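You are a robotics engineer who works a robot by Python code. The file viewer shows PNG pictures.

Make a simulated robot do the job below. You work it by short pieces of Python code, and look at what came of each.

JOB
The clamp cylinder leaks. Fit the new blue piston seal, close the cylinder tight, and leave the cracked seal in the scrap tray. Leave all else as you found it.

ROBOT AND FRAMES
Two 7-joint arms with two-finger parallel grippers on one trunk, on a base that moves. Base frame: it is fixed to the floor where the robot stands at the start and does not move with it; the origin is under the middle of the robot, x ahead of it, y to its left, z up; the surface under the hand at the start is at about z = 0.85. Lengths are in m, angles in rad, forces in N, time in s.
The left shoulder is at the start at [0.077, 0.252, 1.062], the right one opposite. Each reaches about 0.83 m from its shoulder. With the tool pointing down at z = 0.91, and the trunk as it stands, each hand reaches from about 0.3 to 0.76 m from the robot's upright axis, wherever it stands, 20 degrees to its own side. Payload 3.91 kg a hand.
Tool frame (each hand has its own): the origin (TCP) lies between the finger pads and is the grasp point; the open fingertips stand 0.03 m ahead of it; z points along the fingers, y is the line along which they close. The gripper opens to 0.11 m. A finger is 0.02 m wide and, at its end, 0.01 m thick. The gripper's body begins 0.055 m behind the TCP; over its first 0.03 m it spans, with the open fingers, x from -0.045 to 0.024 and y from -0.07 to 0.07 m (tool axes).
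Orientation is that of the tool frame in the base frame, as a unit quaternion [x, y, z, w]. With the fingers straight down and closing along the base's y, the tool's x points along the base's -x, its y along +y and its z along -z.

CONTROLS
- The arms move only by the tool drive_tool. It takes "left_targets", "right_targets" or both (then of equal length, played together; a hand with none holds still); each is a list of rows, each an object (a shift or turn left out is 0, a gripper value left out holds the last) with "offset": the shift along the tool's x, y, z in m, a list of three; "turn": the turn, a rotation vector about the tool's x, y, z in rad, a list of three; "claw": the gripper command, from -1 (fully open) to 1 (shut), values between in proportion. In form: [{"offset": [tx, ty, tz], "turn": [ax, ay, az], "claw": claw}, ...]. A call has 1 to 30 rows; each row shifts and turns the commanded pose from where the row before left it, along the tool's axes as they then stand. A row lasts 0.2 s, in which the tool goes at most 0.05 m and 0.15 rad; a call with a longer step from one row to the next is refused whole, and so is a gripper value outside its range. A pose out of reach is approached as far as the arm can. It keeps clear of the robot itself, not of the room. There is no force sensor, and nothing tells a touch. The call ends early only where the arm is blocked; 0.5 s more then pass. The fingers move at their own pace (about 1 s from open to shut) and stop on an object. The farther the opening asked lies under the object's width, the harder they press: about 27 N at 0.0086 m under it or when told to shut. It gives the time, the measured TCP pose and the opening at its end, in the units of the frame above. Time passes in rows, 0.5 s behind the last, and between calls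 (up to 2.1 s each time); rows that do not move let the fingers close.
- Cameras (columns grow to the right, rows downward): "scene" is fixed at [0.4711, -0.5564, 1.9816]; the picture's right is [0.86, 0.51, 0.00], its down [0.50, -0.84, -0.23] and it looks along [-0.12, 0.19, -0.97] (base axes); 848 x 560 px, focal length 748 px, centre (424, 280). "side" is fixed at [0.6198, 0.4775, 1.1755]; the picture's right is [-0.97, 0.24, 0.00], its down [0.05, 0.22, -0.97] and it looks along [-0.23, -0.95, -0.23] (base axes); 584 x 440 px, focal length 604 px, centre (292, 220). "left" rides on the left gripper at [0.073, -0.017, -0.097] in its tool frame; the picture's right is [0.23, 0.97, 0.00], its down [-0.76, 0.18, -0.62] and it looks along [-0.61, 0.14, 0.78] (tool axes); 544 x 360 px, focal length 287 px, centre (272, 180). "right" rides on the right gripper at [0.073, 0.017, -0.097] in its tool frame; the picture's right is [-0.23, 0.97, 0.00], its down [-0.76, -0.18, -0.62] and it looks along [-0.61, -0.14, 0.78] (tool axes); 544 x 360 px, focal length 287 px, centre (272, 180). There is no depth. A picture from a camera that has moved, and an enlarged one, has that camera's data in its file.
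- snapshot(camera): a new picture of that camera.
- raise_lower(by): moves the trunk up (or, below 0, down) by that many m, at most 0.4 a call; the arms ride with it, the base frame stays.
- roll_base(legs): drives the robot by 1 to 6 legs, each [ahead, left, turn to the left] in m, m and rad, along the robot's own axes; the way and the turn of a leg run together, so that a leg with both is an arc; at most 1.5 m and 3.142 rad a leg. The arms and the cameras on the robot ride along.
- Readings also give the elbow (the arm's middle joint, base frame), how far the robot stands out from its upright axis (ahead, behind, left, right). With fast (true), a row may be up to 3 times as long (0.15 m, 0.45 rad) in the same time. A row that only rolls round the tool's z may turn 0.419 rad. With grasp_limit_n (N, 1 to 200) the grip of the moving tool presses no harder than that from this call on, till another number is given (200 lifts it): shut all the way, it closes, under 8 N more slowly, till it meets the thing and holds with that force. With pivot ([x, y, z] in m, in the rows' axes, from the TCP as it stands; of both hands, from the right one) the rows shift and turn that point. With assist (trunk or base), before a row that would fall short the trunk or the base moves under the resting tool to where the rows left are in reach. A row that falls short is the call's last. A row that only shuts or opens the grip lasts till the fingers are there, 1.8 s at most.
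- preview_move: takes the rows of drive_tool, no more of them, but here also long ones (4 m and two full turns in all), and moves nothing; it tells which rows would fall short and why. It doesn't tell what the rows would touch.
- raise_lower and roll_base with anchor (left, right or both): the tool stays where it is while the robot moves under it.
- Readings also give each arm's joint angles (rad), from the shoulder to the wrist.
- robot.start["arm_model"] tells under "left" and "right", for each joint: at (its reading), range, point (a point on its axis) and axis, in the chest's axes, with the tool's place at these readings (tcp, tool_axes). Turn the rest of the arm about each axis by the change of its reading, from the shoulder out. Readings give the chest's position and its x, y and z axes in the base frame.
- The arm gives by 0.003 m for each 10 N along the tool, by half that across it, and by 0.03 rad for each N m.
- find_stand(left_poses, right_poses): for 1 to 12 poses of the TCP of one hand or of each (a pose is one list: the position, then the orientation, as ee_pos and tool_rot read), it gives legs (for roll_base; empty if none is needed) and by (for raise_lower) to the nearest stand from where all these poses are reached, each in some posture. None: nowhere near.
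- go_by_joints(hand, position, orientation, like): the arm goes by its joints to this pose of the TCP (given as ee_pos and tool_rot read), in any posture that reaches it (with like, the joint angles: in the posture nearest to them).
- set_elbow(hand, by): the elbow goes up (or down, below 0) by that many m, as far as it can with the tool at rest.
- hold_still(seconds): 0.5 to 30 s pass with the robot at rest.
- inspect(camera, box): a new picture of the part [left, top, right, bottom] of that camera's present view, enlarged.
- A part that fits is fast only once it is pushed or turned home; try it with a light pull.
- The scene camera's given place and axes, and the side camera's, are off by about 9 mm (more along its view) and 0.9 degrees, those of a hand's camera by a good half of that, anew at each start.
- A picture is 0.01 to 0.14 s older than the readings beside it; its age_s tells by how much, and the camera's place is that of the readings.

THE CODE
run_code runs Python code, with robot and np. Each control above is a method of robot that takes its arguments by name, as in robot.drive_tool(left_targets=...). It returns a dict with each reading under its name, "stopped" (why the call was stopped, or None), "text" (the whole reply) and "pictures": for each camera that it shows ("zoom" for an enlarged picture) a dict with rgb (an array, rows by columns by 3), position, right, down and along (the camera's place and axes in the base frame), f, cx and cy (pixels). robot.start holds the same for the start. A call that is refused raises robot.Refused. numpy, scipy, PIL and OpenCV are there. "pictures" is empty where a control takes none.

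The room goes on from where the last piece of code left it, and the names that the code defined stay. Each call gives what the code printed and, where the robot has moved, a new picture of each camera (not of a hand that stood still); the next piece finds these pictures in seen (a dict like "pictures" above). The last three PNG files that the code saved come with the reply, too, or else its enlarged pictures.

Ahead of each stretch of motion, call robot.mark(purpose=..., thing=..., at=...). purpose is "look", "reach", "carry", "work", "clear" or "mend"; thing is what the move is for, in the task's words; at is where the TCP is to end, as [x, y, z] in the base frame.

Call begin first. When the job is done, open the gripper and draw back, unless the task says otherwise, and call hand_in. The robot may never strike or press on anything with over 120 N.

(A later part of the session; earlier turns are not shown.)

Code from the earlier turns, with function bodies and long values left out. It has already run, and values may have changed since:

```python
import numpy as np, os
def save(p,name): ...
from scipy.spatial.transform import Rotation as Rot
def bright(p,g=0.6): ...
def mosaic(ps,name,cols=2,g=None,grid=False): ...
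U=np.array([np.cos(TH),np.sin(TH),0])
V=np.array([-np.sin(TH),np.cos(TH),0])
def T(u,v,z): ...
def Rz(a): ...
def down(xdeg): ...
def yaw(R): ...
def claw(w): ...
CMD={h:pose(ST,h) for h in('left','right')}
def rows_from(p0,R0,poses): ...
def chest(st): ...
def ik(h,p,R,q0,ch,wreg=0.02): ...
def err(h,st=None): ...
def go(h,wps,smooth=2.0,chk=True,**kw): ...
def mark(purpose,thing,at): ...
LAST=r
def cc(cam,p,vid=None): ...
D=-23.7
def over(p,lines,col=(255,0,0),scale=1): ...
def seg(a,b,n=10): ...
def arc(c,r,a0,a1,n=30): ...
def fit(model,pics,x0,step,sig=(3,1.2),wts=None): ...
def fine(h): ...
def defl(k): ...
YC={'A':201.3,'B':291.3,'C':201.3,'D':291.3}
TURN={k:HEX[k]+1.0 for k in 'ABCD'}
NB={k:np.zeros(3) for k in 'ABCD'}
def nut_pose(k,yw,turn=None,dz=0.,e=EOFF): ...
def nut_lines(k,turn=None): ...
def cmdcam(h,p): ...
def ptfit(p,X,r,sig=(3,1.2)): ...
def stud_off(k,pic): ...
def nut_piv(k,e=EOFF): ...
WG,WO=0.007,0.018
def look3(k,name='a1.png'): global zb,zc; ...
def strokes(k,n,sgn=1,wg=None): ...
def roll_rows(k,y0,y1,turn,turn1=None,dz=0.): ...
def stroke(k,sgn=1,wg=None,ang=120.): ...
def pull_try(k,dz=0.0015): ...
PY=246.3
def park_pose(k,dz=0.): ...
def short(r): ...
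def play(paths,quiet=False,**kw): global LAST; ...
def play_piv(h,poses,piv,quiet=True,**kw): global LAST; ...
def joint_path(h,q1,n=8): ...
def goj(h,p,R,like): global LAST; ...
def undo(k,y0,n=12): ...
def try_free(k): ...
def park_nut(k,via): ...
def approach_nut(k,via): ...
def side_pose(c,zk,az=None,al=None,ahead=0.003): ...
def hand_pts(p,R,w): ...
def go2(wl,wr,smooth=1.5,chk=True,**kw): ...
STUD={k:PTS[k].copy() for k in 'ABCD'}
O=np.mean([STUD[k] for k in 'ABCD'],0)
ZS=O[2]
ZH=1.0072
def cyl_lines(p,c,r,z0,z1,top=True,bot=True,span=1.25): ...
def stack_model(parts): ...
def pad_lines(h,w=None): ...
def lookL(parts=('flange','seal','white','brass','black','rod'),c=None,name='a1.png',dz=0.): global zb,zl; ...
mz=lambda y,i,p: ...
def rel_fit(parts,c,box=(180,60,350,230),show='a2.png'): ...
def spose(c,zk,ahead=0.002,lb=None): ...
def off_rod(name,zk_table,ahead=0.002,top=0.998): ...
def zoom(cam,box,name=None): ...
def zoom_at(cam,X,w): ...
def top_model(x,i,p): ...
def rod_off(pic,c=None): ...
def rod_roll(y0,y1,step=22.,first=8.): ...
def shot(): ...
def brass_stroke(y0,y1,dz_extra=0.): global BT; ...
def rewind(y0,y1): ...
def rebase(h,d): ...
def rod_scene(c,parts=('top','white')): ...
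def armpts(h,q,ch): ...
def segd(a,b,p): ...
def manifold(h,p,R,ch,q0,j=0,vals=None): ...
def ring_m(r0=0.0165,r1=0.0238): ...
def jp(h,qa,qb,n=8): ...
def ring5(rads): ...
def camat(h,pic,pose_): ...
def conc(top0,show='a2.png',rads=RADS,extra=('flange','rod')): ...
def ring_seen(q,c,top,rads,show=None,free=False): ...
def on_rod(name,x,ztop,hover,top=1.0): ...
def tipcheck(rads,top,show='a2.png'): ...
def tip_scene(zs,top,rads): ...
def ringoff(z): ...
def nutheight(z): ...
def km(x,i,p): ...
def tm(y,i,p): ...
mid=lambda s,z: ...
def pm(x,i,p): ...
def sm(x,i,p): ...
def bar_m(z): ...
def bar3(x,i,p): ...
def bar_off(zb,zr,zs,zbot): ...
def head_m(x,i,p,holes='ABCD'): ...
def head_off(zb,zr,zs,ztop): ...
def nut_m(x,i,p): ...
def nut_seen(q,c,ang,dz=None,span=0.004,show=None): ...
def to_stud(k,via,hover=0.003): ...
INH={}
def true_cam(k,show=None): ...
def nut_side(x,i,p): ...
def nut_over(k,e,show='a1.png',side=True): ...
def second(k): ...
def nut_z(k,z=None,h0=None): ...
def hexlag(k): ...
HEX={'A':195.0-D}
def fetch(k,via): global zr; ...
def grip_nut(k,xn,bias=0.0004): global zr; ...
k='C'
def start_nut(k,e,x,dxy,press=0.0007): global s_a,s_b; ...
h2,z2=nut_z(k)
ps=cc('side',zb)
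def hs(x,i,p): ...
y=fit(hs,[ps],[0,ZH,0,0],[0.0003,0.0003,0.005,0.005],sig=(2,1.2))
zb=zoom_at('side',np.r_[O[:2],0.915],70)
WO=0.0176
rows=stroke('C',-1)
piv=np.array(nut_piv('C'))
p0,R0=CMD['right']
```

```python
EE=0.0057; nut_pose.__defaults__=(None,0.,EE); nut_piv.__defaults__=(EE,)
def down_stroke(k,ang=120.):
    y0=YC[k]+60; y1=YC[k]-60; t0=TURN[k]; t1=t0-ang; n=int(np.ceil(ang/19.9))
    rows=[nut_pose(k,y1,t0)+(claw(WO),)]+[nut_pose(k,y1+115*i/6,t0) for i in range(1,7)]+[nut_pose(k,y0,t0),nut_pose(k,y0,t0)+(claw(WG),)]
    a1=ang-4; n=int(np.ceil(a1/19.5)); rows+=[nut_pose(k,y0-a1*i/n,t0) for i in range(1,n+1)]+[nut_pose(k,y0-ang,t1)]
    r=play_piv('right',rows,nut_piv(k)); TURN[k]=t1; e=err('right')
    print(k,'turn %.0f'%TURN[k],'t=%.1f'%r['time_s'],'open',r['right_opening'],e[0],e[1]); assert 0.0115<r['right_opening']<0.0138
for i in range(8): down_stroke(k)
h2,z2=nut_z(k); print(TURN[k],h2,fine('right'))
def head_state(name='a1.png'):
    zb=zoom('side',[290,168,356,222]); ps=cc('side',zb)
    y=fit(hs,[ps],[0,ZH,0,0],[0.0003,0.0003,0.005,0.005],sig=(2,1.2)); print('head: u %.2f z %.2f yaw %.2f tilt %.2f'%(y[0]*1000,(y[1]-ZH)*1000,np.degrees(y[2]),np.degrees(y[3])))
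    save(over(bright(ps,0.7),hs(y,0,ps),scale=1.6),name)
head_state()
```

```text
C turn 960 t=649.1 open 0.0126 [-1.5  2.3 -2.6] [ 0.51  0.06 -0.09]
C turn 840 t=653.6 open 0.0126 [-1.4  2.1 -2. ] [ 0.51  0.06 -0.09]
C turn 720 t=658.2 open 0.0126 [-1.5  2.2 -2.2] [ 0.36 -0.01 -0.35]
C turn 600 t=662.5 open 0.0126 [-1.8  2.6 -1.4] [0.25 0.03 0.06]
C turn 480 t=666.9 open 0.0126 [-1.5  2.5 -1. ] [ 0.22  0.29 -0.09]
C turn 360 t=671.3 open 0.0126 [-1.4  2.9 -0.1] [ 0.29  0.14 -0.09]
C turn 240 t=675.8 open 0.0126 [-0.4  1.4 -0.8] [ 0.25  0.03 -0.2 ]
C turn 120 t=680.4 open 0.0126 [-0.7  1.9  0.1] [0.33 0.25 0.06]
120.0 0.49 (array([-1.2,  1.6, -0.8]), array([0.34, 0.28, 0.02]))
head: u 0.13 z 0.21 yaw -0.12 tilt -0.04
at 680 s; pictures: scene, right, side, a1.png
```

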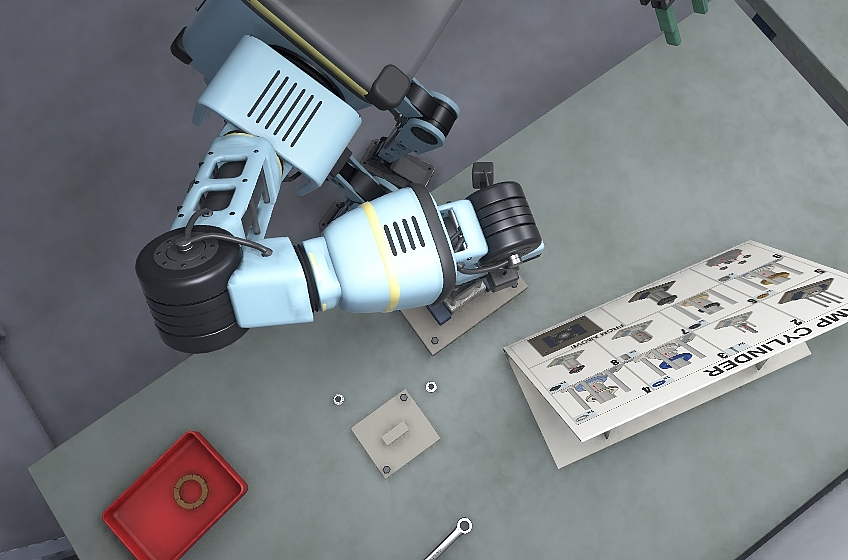

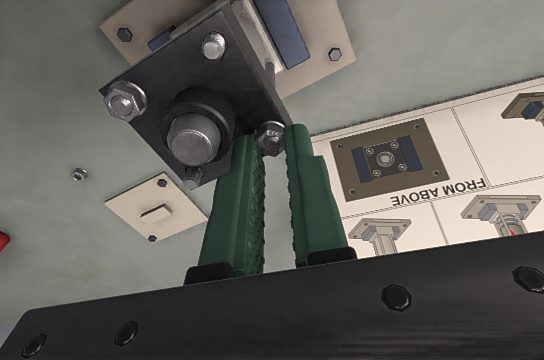

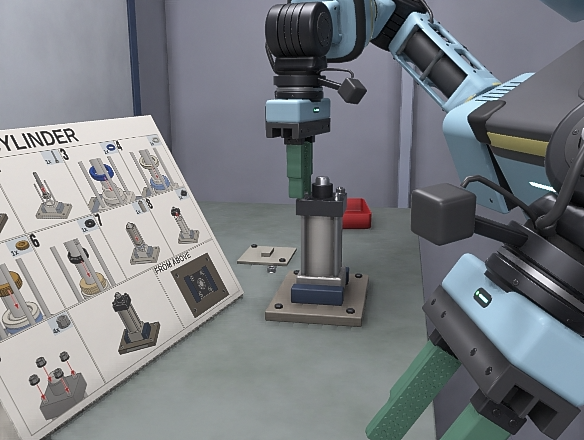

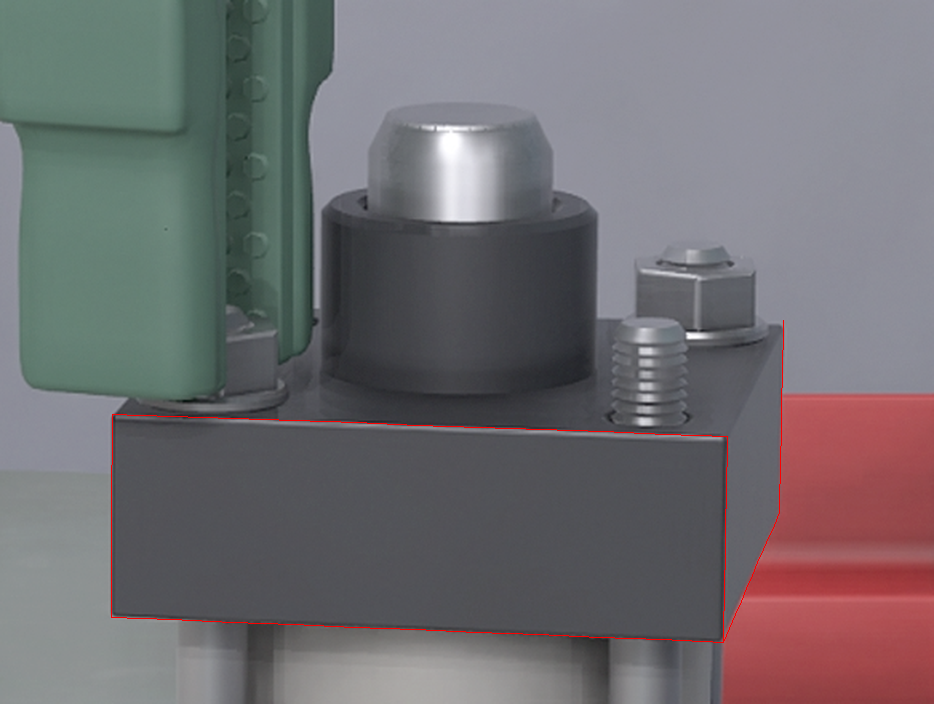

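```python
down_stroke(k); l,im=hexlag(k); print('lag',l,nut_z(k)[0]); HEX[k]=yaw(CMD['right'][1])+l-D; save(im,'a2.png')
xn=fetch('D',[dict(p=T(0.06,-0.02,1.07),R=down(175)),dict(p=T(0.085,-0.09,1.03),R=down(225))])
```

```text
C turn 0 t=684.8 open 0.0127 [-1.1  0.3 -1.4] [ 0.18 -0.18  0.27]
lag 0.9245463242423388 0.13
right t=689.9 p [0.4229, -0.4767, 0.891] yaw 246.4 open 0.0209 err mm [ 0.7  0.3 -1.5] deg [0.19 0.13 0.13] q [-0.126, 1.817, 0.641, 2.051, 1.714, -1.426, -0.538]
(array([ 0.3,  0.6, -1.3]), array([0.2 , 0.17, 0.13]))
nut seen: base [ 0.9  -0.18  1.06] tool [-0.2  -0.9  -1.06] turned -1.4
nut seen: base [ 0.83 -0.28  1.3 ] tool [-0.08 -0.87 -1.3 ] turned -1.5
at 690 s; pictures: scene, right, side, a2.png, a1.png
```

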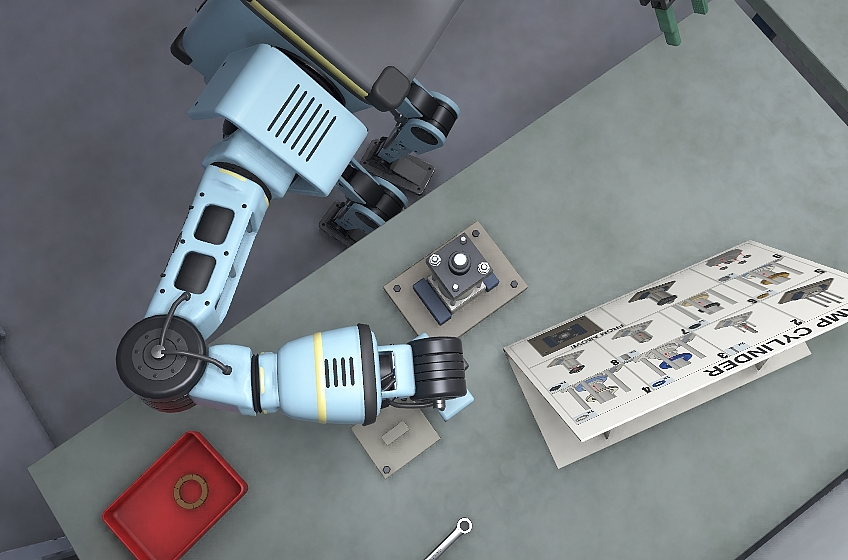

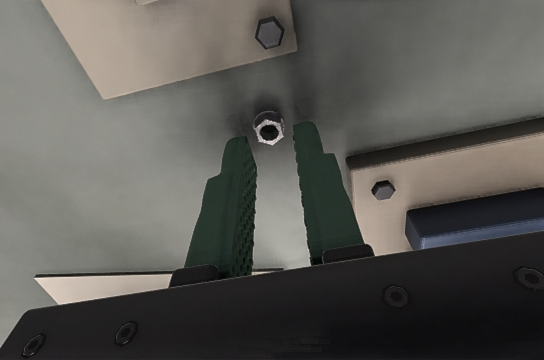

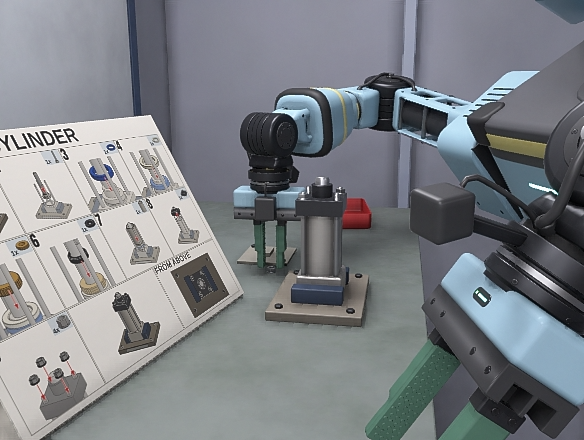

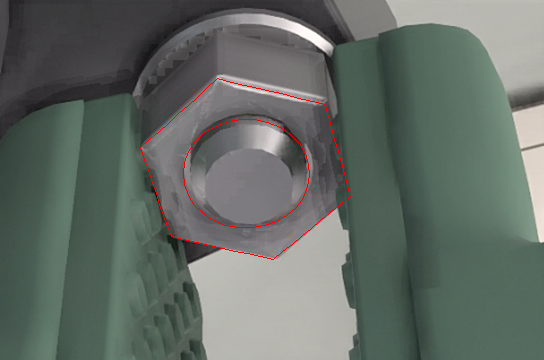

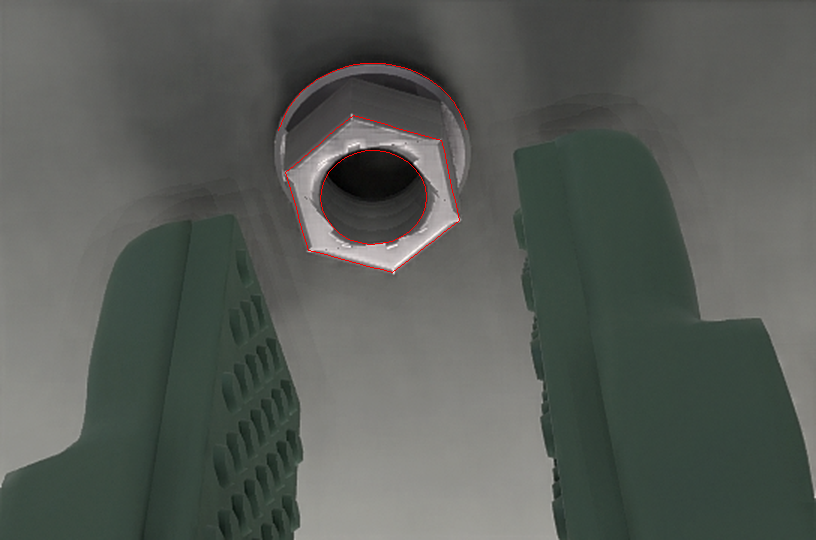

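```python
k='D'; INH[k]=grip_nut(k,xn,bias=0.0005); print('in hand',np.round(INH[k]*1000,2))
NB[k]=np.array([0.0006,-0.0007,0.0014])
to_stud(k,[dict(p=T(0.095,-0.112,0.97),R=down(262)),dict(p=T(0.06,-0.06,1.078),R=down(295)),dict(p=T(-0.008,0.012,1.09),R=down(335))])
e=true_cam(k,'a2.png'); x=nut_over(k,e)
```

```text
right t=692.0 p [0.4224, -0.4768, 0.8808] yaw 246.3 open 0.0124 err mm [-0.5  0.8 -1.9] deg [-0.1  -0.06  0.03] q [-0.141, 1.819, 0.628, 2.054, 1.695, -1.401, -0.532]
nut seen: base [-0.02 -0.48  0.  ] tool [ 0.45 -0.17  0.  ] turned 3.1
in hand [ 5.65 -0.17 31.3 ]
right t=696.3 p [0.3591, -0.3033, 1.0531] yaw 351.4 open 0.0124 err mm [-0.5 -0.5  0. ] deg [0.02 0.23 0.1 ] q [-0.077, 2.162, 1.147, 2.236, 2.187, -1.58, -1.845]
hand error by the head [-1.61 -0.01 -0.9 ] by readings [-0.3 -0.1 -0.3]
nut from stud top [-0.37 -0.64  4.76] in hand [ 6.32 -0.16 30.33]
a1.png cell 761 572
at 696 s; pictures: scene, right, side, a3.png, a2.png, a1.png
```

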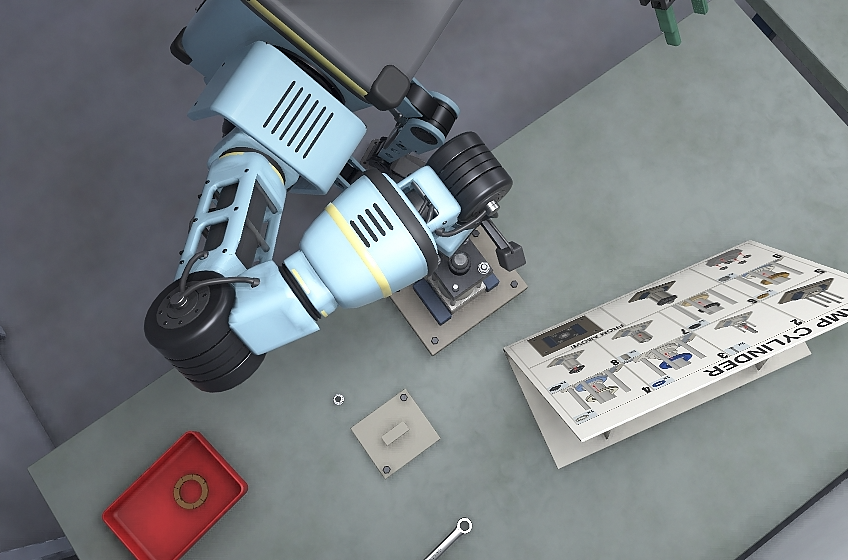

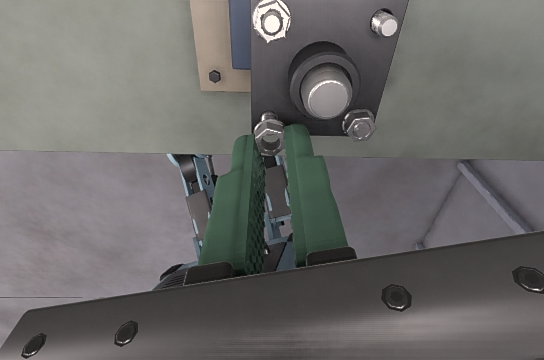

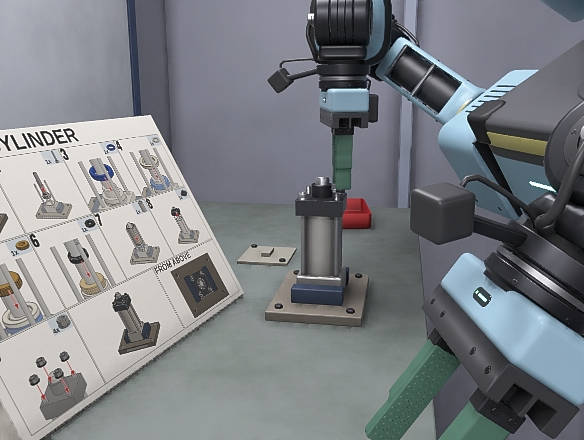

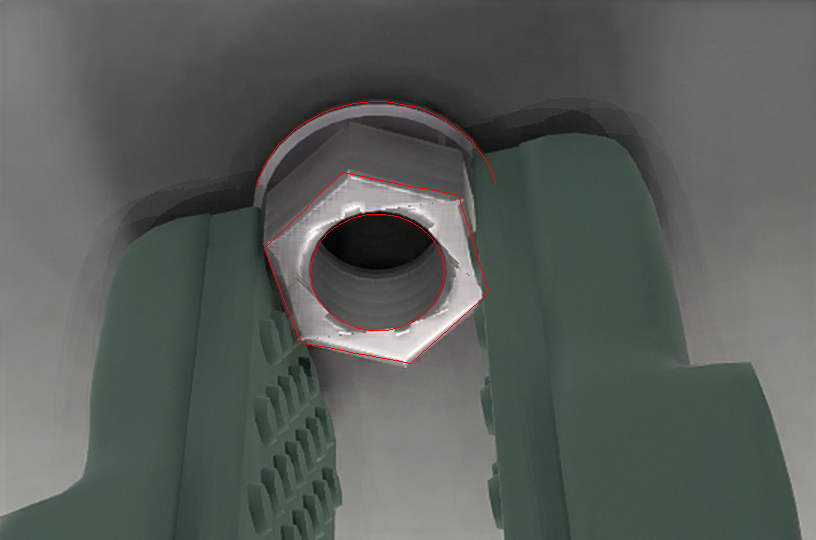

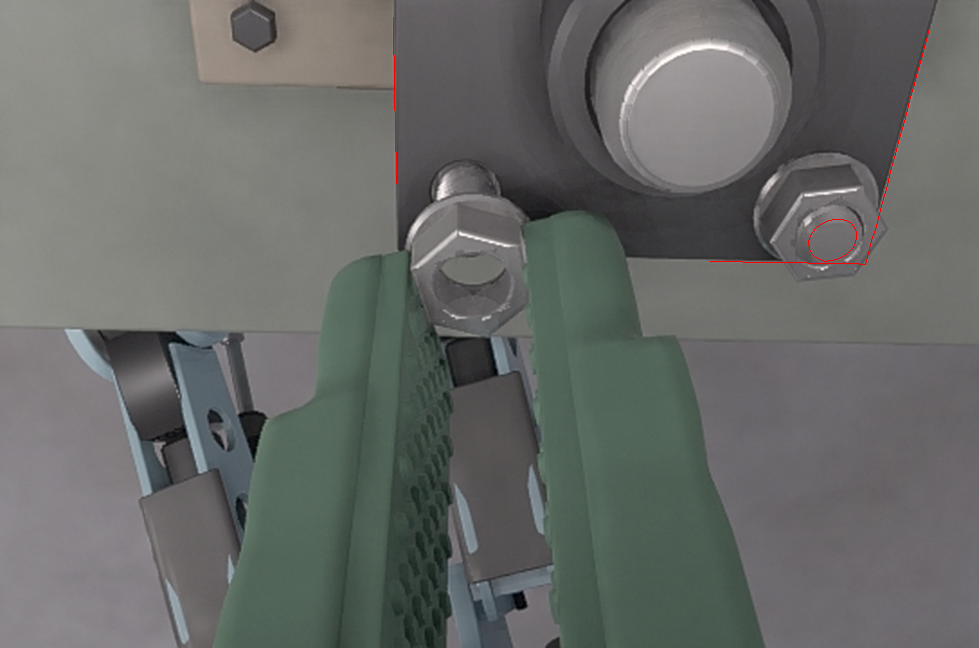

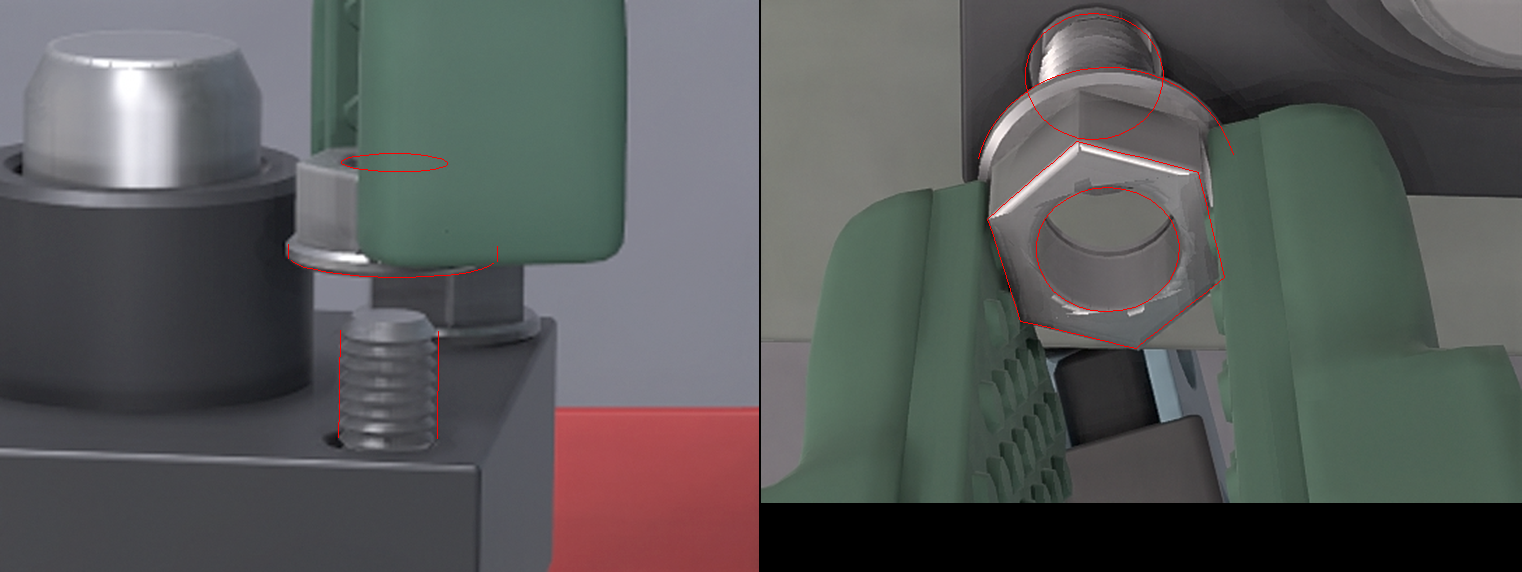

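```python
def start_nut(k,e,x,dxy,ee,press=0.0007):
    global s_a,s_b
    t,R=CMD['right']; inh=R.T@(x-t-e); y0=YC[k]+60; TURN[k]=1440.
    p=t+np.r_[dxy,ZH+0.005-x[2]-press]; NB[k]=np.zeros(3); NB[k]=p-nut_pose(k,y0,e=ee)[0]; print('NB',np.round(NB[k]*1000,2),'e',round(ee,4))
    mark('work','nut',p)
    go('right',[dict(p=np.r_[p[:2],t[2]-(x[2]-ZS)+0.0005],v=0.0018),dict(p=p,v=0.002)],smooth=1.,chk=False)
    h,s_a=nut_z(k); f=fine('right'); print('on the stud at',h,f)
    assert f[0][2]-e[2]*1000<2.6
    ys=[y0-a for a in(8,26,44,62,80,98,116)]
    rows=[nut_pose(k,y,1440.,e=ee) for y in ys]+[nut_pose(k,y0-120,1320.,e=ee)]; TURN[k]=1320.
    play_piv('right',rows,nut_piv(k,ee),quiet=False)
    h,s_b=nut_z(k); print('after 120',h,fine('right'))
    NB[k][2]+=press+min(0.001,0.0316-inh[2])
start_nut(k,e,x,[0.0,0.00055],0.0058)
for i in range(2): down_stroke(k)
h2,z2=nut_z(k); print(TURN[k],h2,fine('right')); mosaic([s_a,s_b,z2],'a1.png',cols=3,g=0.8)
```

```text
NB [ 0.7  -0.17 -1.07] e 0.0058
right t=697.7 p [0.3579, -0.3025, 1.0429] yaw 351.4 open 0.0124 err mm [-1.7 -0.3  0.2] deg [0.01 0.11 0.1 ] q [-0.089, 2.161, 1.134, 2.253, 2.166, -1.559, -1.836]
on the stud at 5.22 (array([-2. , -0.4, -0.2]), array([0.03, 0.09, 0.11]))
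right t=699.8 p [0.3693, -0.2987, 1.0434] yaw 231.4 open 0.0124 err mm [ 0.3 -0.1  1.1] deg [-0.1  -0.05  0.14] q [0.18, 2.309, 0.789, 2.225, 2.267, -1.367, 0.112]
after 120 4.68 (array([-0.6, -0.1,  0.7]), array([-0.1 , -0.11,  0.15]))
D turn 1200 t=703.9 open 0.0125 [-0.4 -0.8 -0.3] [-0.2   0.16  0.29]
D turn 1080 t=708.4 open 0.0125 [-0.7 -1.1 -0.4] [-0.1  -0.05  0.24]
1080.0 3.97 (array([-0.9, -1. , -0.3]), array([-0.07, -0.07,  0.26]))
a1.png cell 584 440
at 708 s; pictures: scene, right, side, a1.png
```

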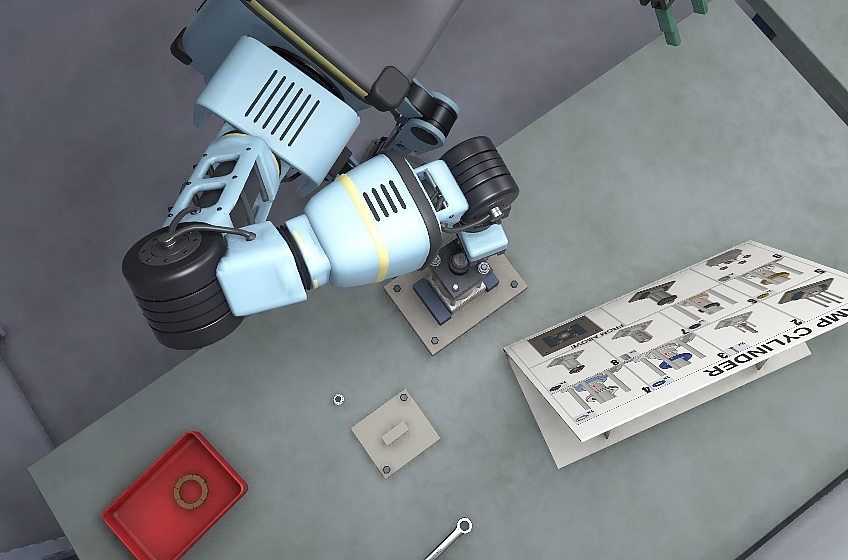

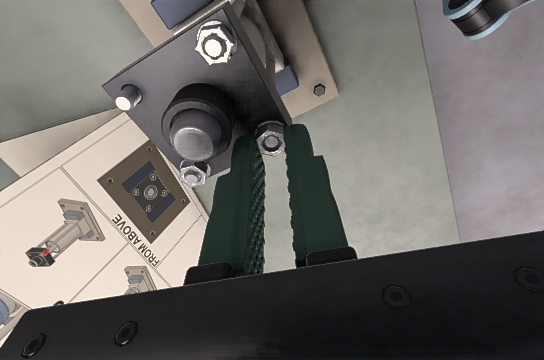

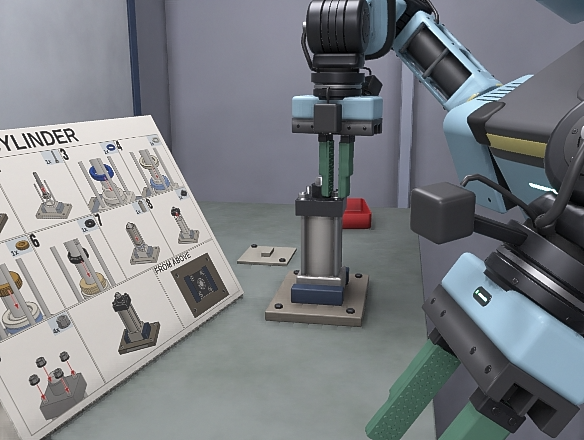

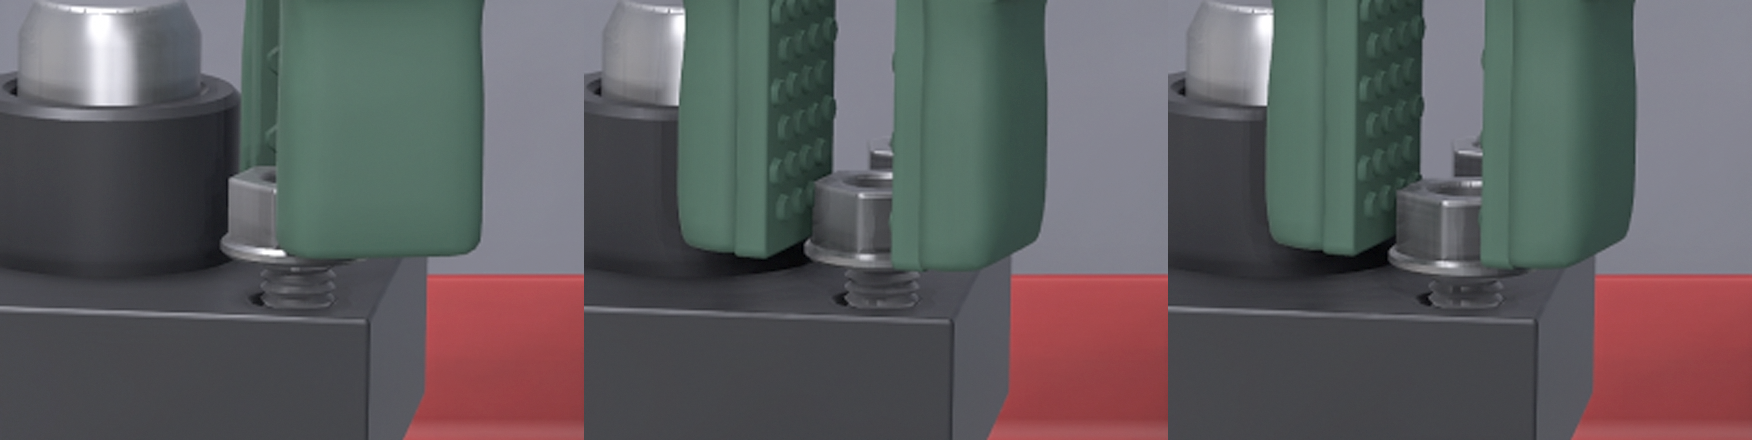

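```python
NB[k]+=[0.0001,0.0006,0]
for i in range(8): down_stroke(k)
h2,z2=nut_z(k); print(TURN[k],h2,fine('right')); l,im=hexlag(k); print('lag',l); mosaic([bright(z2,0.8),im],'a1.png')
```

```text
D turn 960 t=713.0 open 0.0125 [-0.8 -0.1 -1.2] [0.05 0.15 0.14]
D turn 840 t=717.3 open 0.0125 [-0.4 -2.1  0.4] [-0.21 -0.1   0.29]
D turn 720 t=721.7 open 0.0125 [-0.7 -2.4  1.1] [-0.26 -0.25  0.4 ]
D turn 600 t=726.2 open 0.0125 [-0.2 -2.   0.8] [0.   0.   0.65]
D turn 480 t=730.5 open 0.0125 [-1.1  0.6 -2. ] [-0.31  0.11  0.65]
D turn 360 t=735.0 open 0.0124 [-1.   0.8 -1.3] [-0.26  0.    0.75]
D turn 240 t=739.4 open 0.0125 [-1.4  0.1 -1.6] [ 0.15 -0.05  0.5 ]
D turn 120 t=743.7 open 0.0125 [-1.2  0.3 -1.2] [ 0.31 -0.11  0.65]
120.0 0.67 (array([-0.9,  0.3, -1.5]), array([ 0.3 , -0.03,  0.67]))
lag 0.054917196289152675
a1.png cell 584 440
at 744 s; pictures: scene, right, side, a1.png
```

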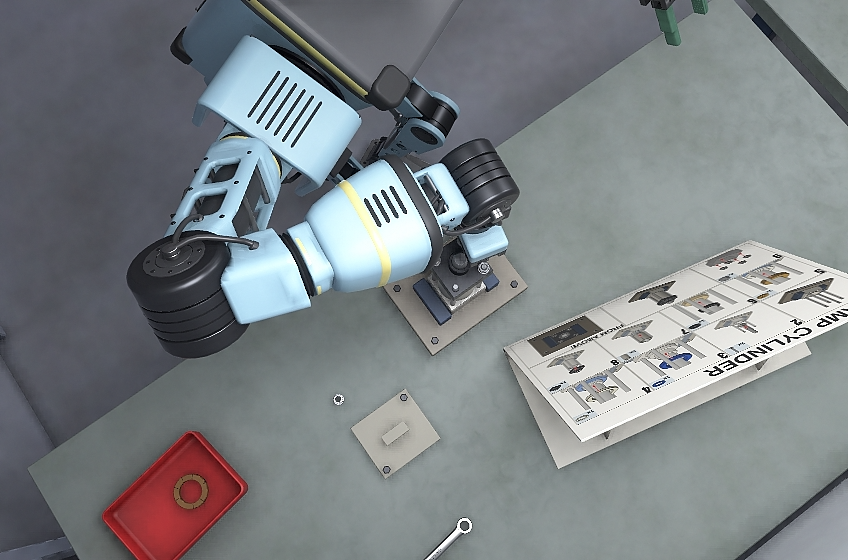

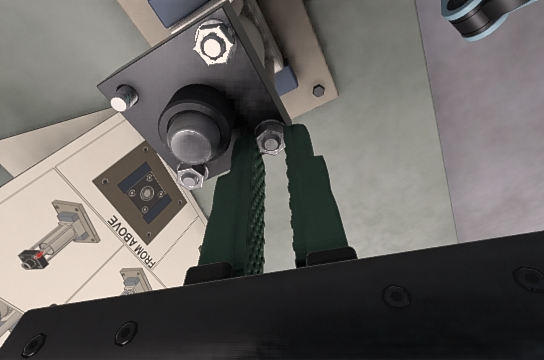

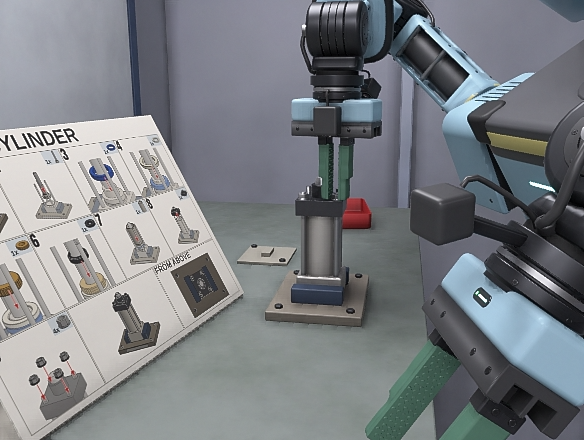

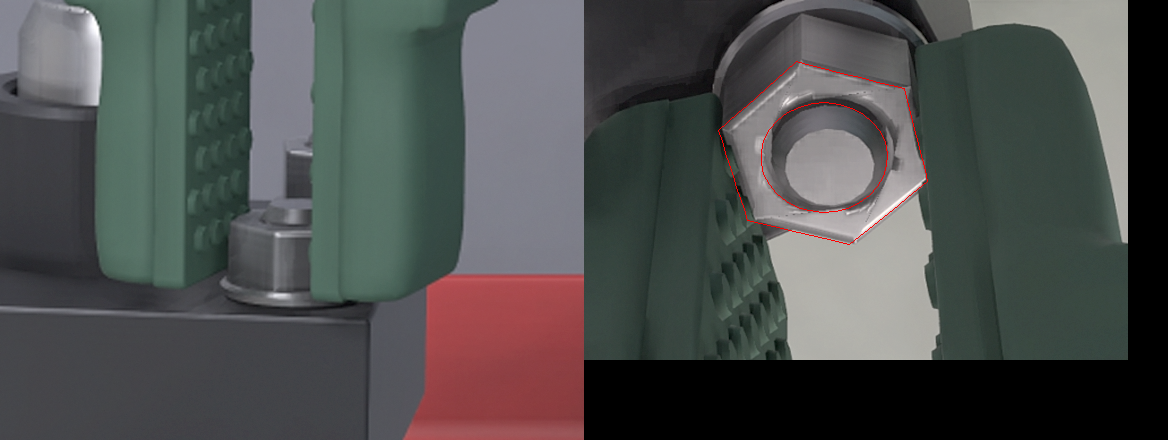

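```python
down_stroke(k); l,im=hexlag(k); print('lag',l,nut_z(k)[0]); HEX[k]=yaw(CMD['right'][1])+l-D; save(im,'a2.png')
xn=fetch('B',[dict(p=T(0.0,-0.02,1.085),R=down(235)),dict(p=T(0.03,-0.13,1.05),R=down(243))]); print(LAST['right_elbow'])
```

```text
D turn 0 t=748.2 open 0.0124 [-1.3 -0.  -1. ] [-0.05 -0.15  0.91]
lag 1.4454298609411187 0.22
right t=753.3 p [0.3111, -0.5728, 0.893] yaw 247.0 open 0.0208 err mm [ 2.3 -0.2  0.5] deg [-0.1  -0.06  0.7 ] q [-0.436, 1.253, 1.21, 2.175, 1.532, -1.815, -0.857]
(array([2.2, 0.2, 0.8]), array([-0.07, -0.07,  0.73]))
nut seen: base [-1.45  1.83 -1.65] tool [-1.09  2.06  1.65] turned 0.7
nut seen: base [-1.75  1.41 -0.8 ] tool [-0.59  2.16  0.8 ] turned 0.5
[0.0175, -0.6342, 1.0108]
at 753 s; pictures: scene, right, side, a2.png, a1.png
```

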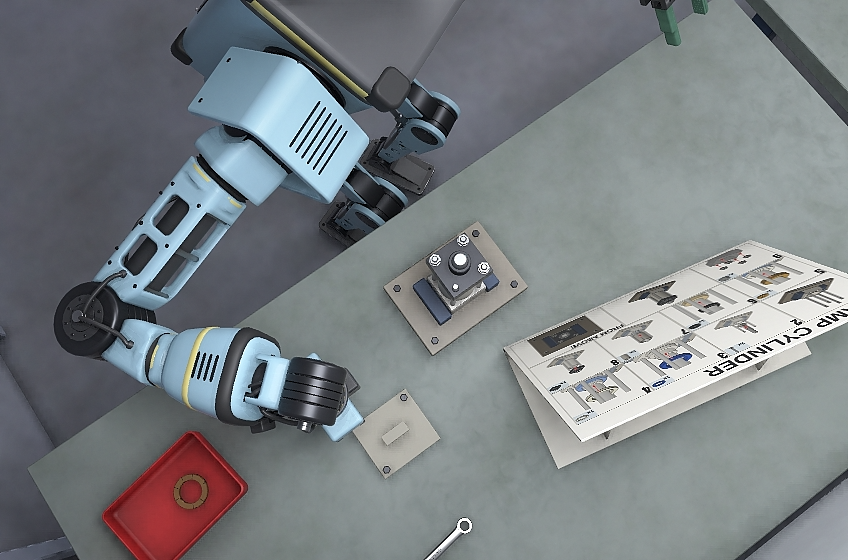

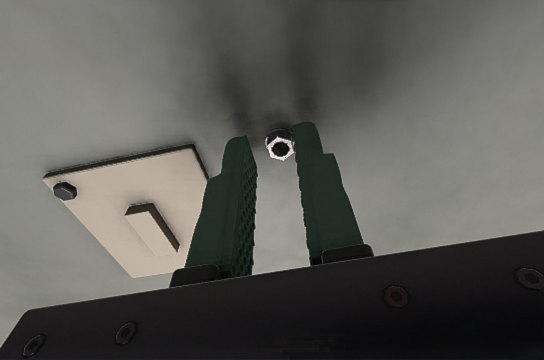

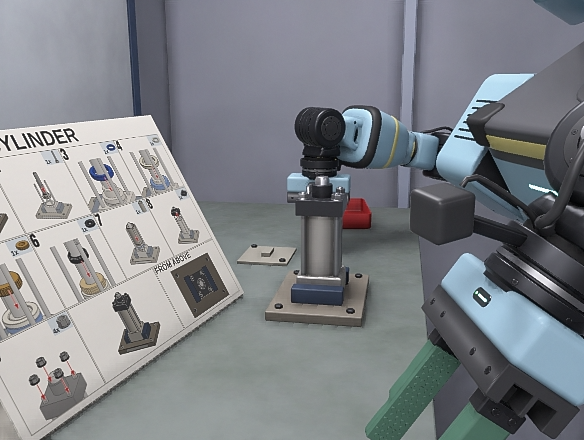

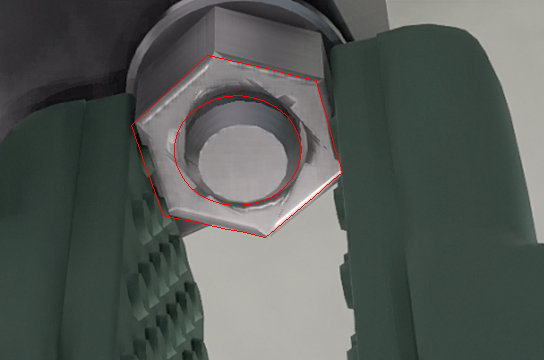

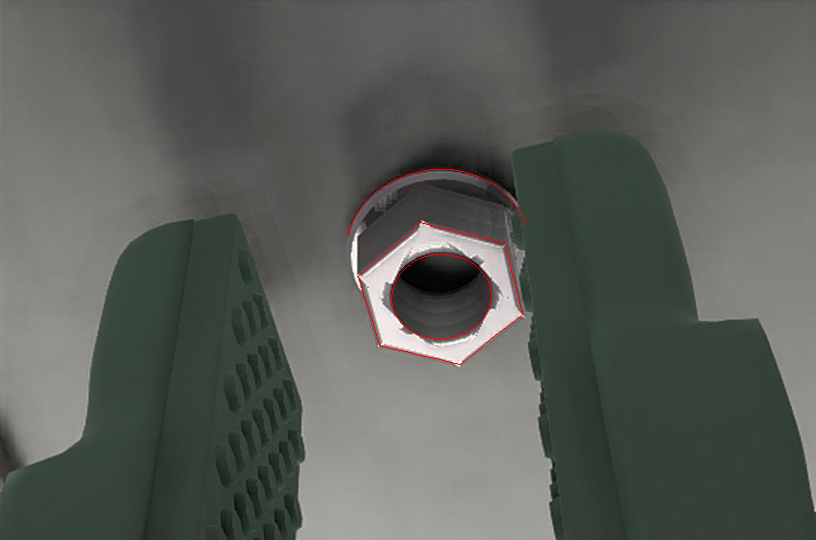

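```python
k='B'; INH[k]=grip_nut(k,xn,bias=0.0004); print('in hand',np.round(INH[k]*1000,2))
NB[k]=np.array([0.0003,0.,0.001]); ch=chest(LAST)
p,R=nut_pose(k,YC[k]+60,1440.); pe=p+[0,0,0.038]+(STUD[k]-O)*[1,1,0]*0.15
qa=ik('right',CMD['right'][0]+[0,0,0.04],CMD['right'][1],np.array(LAST['right_joint angles']),ch)[0]
qb=manifold('right',pe,R,ch,[0.0,2.1,1.0,2.1,2.15,-1.6,-2.0],0,[0.05])[-1][0]; print(np.round(qa,2),np.round(qb,2)); jp('right',qa,qb,10)
```

```text
right t=755.3 p [0.3091, -0.5726, 0.8807] yaw 247.0 open 0.0154 err mm [ 2.1 -1.3  0.4] deg [-0.16  0.03  0.7 ] q [-0.447, 1.241, 1.178, 2.187, 1.508, -1.784, -0.859]
nut seen: base [0.52 0.15 0.  ] tool [-0.34 -0.42  0.  ] turned 0.3
in hand [-6.44 -0.42 31.3 ]
[-0.82  1.29  1.6   2.18  1.65 -1.77 -0.83] [ 0.05  2.1   1.    2.03  2.16 -1.7  -2.11]
[ 0.033 -0.245  0.92 ] lean nan yaw 246 elbow [-0.21 -0.43  1.05]
[ 0.044 -0.213  0.929] lean 2.9 yaw 258 elbow [-0.18 -0.42  1.05]
[ 0.052 -0.182  0.941] lean 5.1 yaw 270 elbow [-0.16 -0.41  1.05]
[ 0.057 -0.154  0.955] lean 6.6 yaw 282 elbow [-0.13 -0.4   1.06]
[ 0.059 -0.127  0.971] lean 7.3 yaw 293 elbow [-0.11 -0.39  1.08]
[ 0.059 -0.104  0.989] lean 7.4 yaw 304 elbow [-0.1  -0.38  1.09]
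[ 0.057 -0.083  1.007] lean 6.8 yaw 315 elbow [-0.08 -0.36  1.11]
[ 0.053 -0.065  1.026] lean 5.7 yaw 325 elbow [-0.07 -0.35  1.14]
[ 0.047 -0.049  1.045] lean 4.1 yaw 334 elbow [-0.07 -0.34  1.16]
[ 0.04  -0.036  1.064] lean 2.2 yaw 343 elbow [-0.07 -0.32  1.19]
[ 0.032 -0.025  1.083] lean nan yaw 351 elbow [-0.07 -0.31  1.22]
at 755 s; pictures: scene, right, side, a3.png
```

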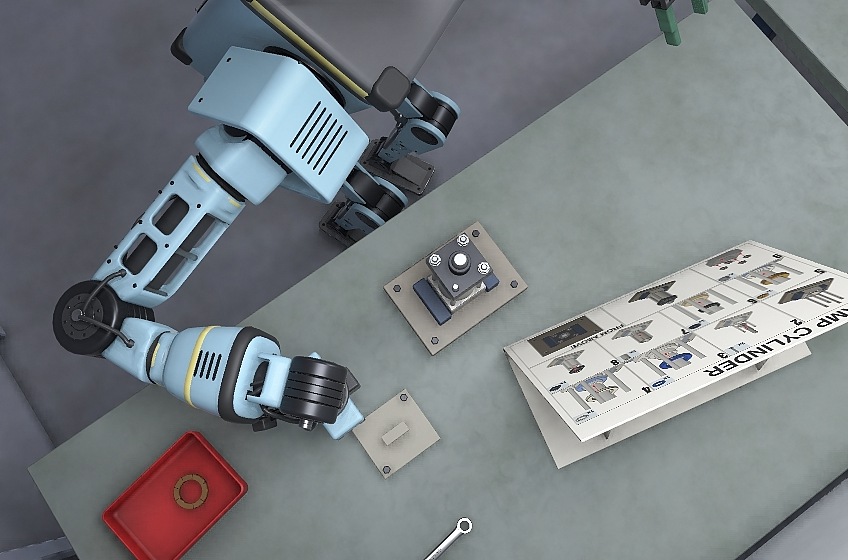

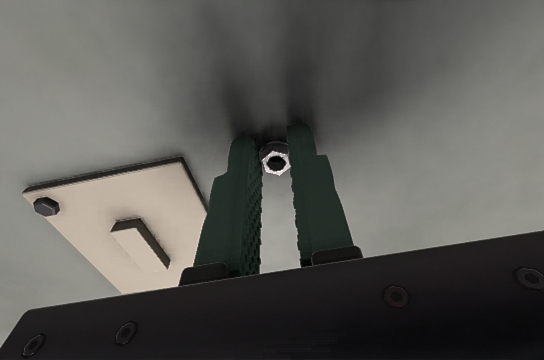

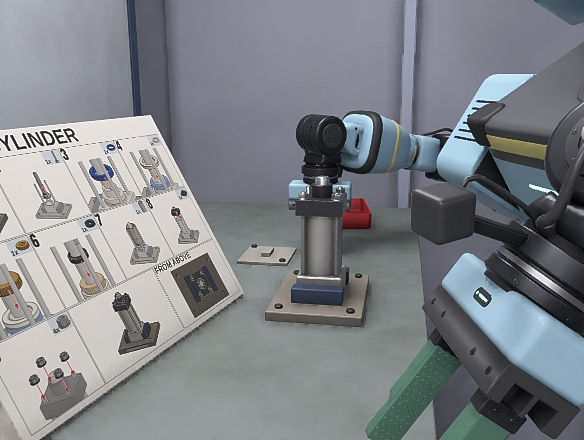

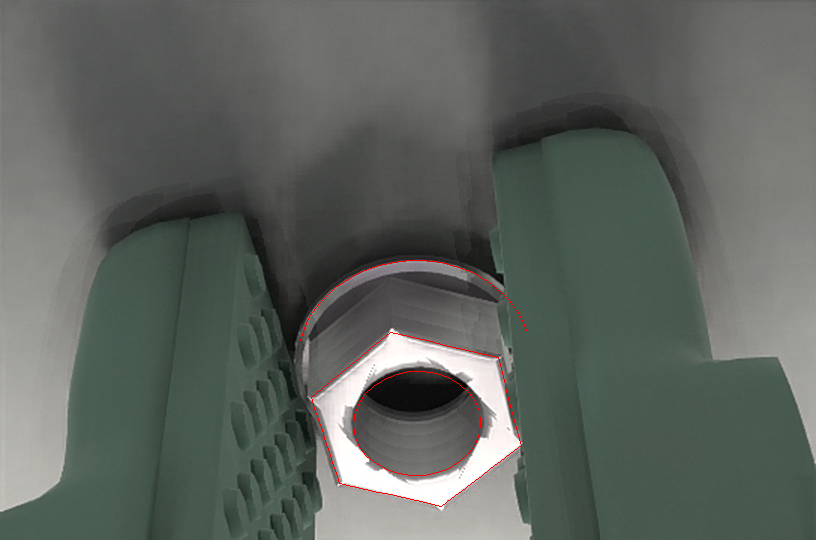

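```python
t,R=CMD['right']; t2=t+[0,0,0.0017]+R[:,0]*0.0002
mark('mend','nut',t2)
r=play({'right':[(t,R,claw(0.0195)),(t2,R),(t2,R),(t2,R,claw(WG))]})
zr=zoom('right',[225,105,325,180]); q=cmdcam('right',zr); x=nut_seen(q,t2+R@np.array([-0.0057,0,0.0313]),np.radians(PY),0.,span=0.0024,show='a3.png'); INH[k]=R.T@(x[:3]-t2); print(INH[k])
pe=T(0.04,-0.09,1.075); Re=down(325)
qb=manifold('right',pe,Re,ch,[0.0,2.0,1.0,2.1,2.15,-1.6,-1.8],0,[0.1])[-1][0]; print(np.round(qb,2)); jp('right',qa,qb,6)
```

```text
right t=756.9 p [0.3091, -0.5712, 0.8818] yaw 247.0 open 0.0126 err mm [ 2.1  0.3 -0.2] deg [0.  0.  0.7] q [-0.443, 1.243, 1.183, 2.183, 1.511, -1.791, -0.859]
nut seen: base [ 0.06 -0.31  0.  ] tool [ 0.26 -0.18  0.  ] turned -0.5
[-0.0054387  -0.00018419  0.0313    ]
[ 0.1   1.9   0.98  2.05  2.08 -1.84 -1.75]
[ 0.033 -0.245  0.92 ] lean nan yaw 246 elbow [-0.21 -0.43  1.05]
[ 0.045 -0.205  0.935] lean 3.7 yaw 261 elbow [-0.17 -0.42  1.05]
[ 0.052 -0.17   0.956] lean 5.6 yaw 275 elbow [-0.14 -0.41  1.06]
[ 0.055 -0.141  0.982] lean 6.0 yaw 289 elbow [-0.12 -0.39  1.07]
[ 0.054 -0.118  1.012] lean 5.0 yaw 303 elbow [-0.1  -0.38  1.1 ]
[ 0.049 -0.101  1.043] lean 2.9 yaw 314 elbow [-0.09 -0.36  1.13]
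[ 0.04  -0.09   1.075] lean nan yaw 325 elbow [-0.09 -0.35  1.17]
at 757 s; pictures: scene, side, a3.png
```

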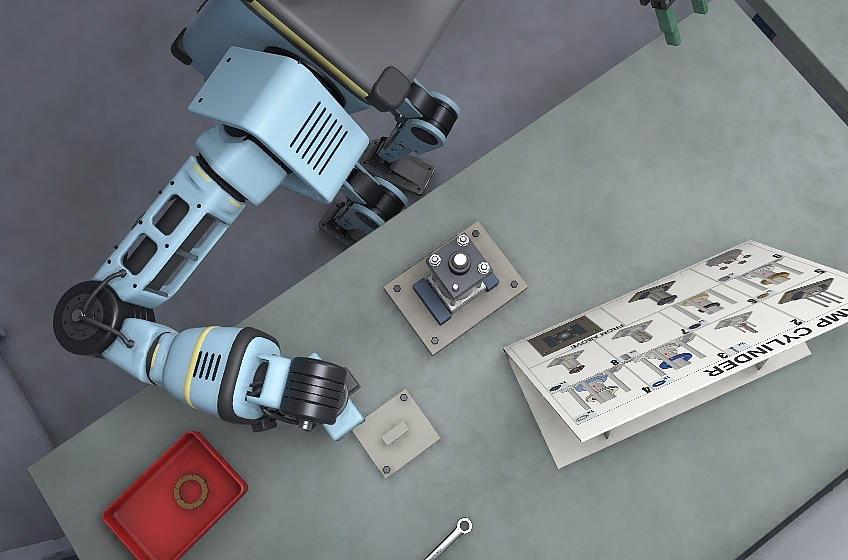

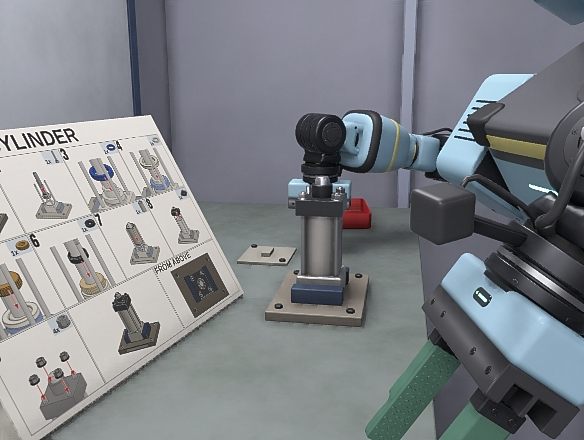

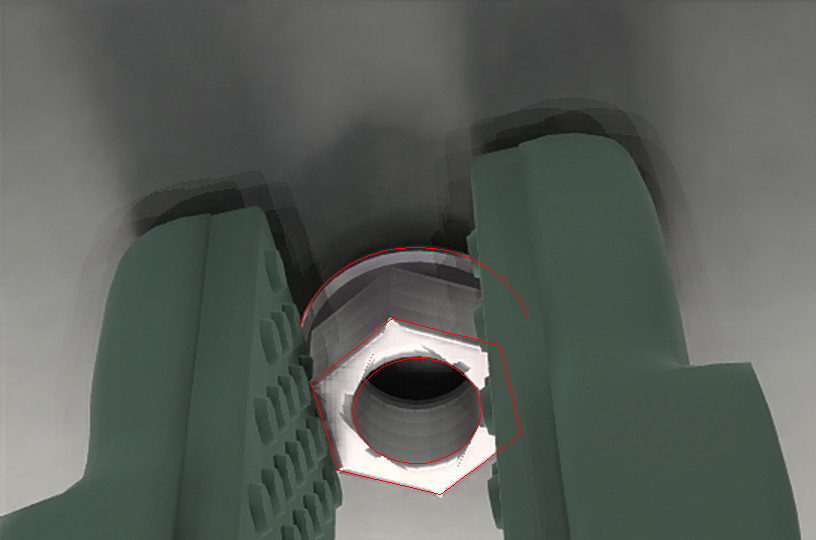

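```python
qb=manifold('right',pe,Re,ch,[0.0,2.0,1.0,2.1,2.15,-1.6,-1.8],0,[0.1,0.25])[-1][0]
p,R=nut_pose(k,YC[k]+60,1440.); t=CMD['right'][0]; dz=ZS+0.003-(ZH+0.005); out=(STUD[k]-O)*[1,1,0]; out/=np.linalg.norm(out)
mark('carry','nut',p)
r=go('right',[dict(p=t+[0,0,0.01],v=0.008),dict(p=t+[0,0.004,0.04],v=0.025)],smooth=1.1,quiet=True)
r=goj('right',pe,Re,qb)
r=go('right',[dict(p=p+out*0.004+[0,0,dz+0.024],R=R,v=0.03),dict(p=p+[0,0,dz+0.008],v=0.01),dict(p=p+[0,0,dz],v=0.004)],smooth=1.5)
e=true_cam(k,'a2.png'); x=nut_over(k,e)
```

```text
right t=760.2 p [0.3758, -0.4318, 1.0754] yaw 325.1 open 0.0127 err mm [-0.7  0.4  0.4] deg [-0.11  0.03  0.09] q [0.26, 1.943, 0.775, 2.061, 2.103, -1.772, -1.789]
right t=762.3 p [0.3943, -0.3653, 1.0527] yaw 351.1 open 0.0127 err mm [0.2 0.  0. ] deg [ 0.02  0.23 -0.25] q [0.098, 2.108, 0.859, 2.105, 2.145, -1.585, -2.105]
hand error by the head [-1.76  3.14 -4.01] by readings [-0.4  0.2  0.5]
nut from stud top [-1.25  3.27  0.09] in hand [-5.51 -0.17 31.53]
a1.png cell 761 572
at 762 s; pictures: scene, right, side, a2.png, a1.png
```

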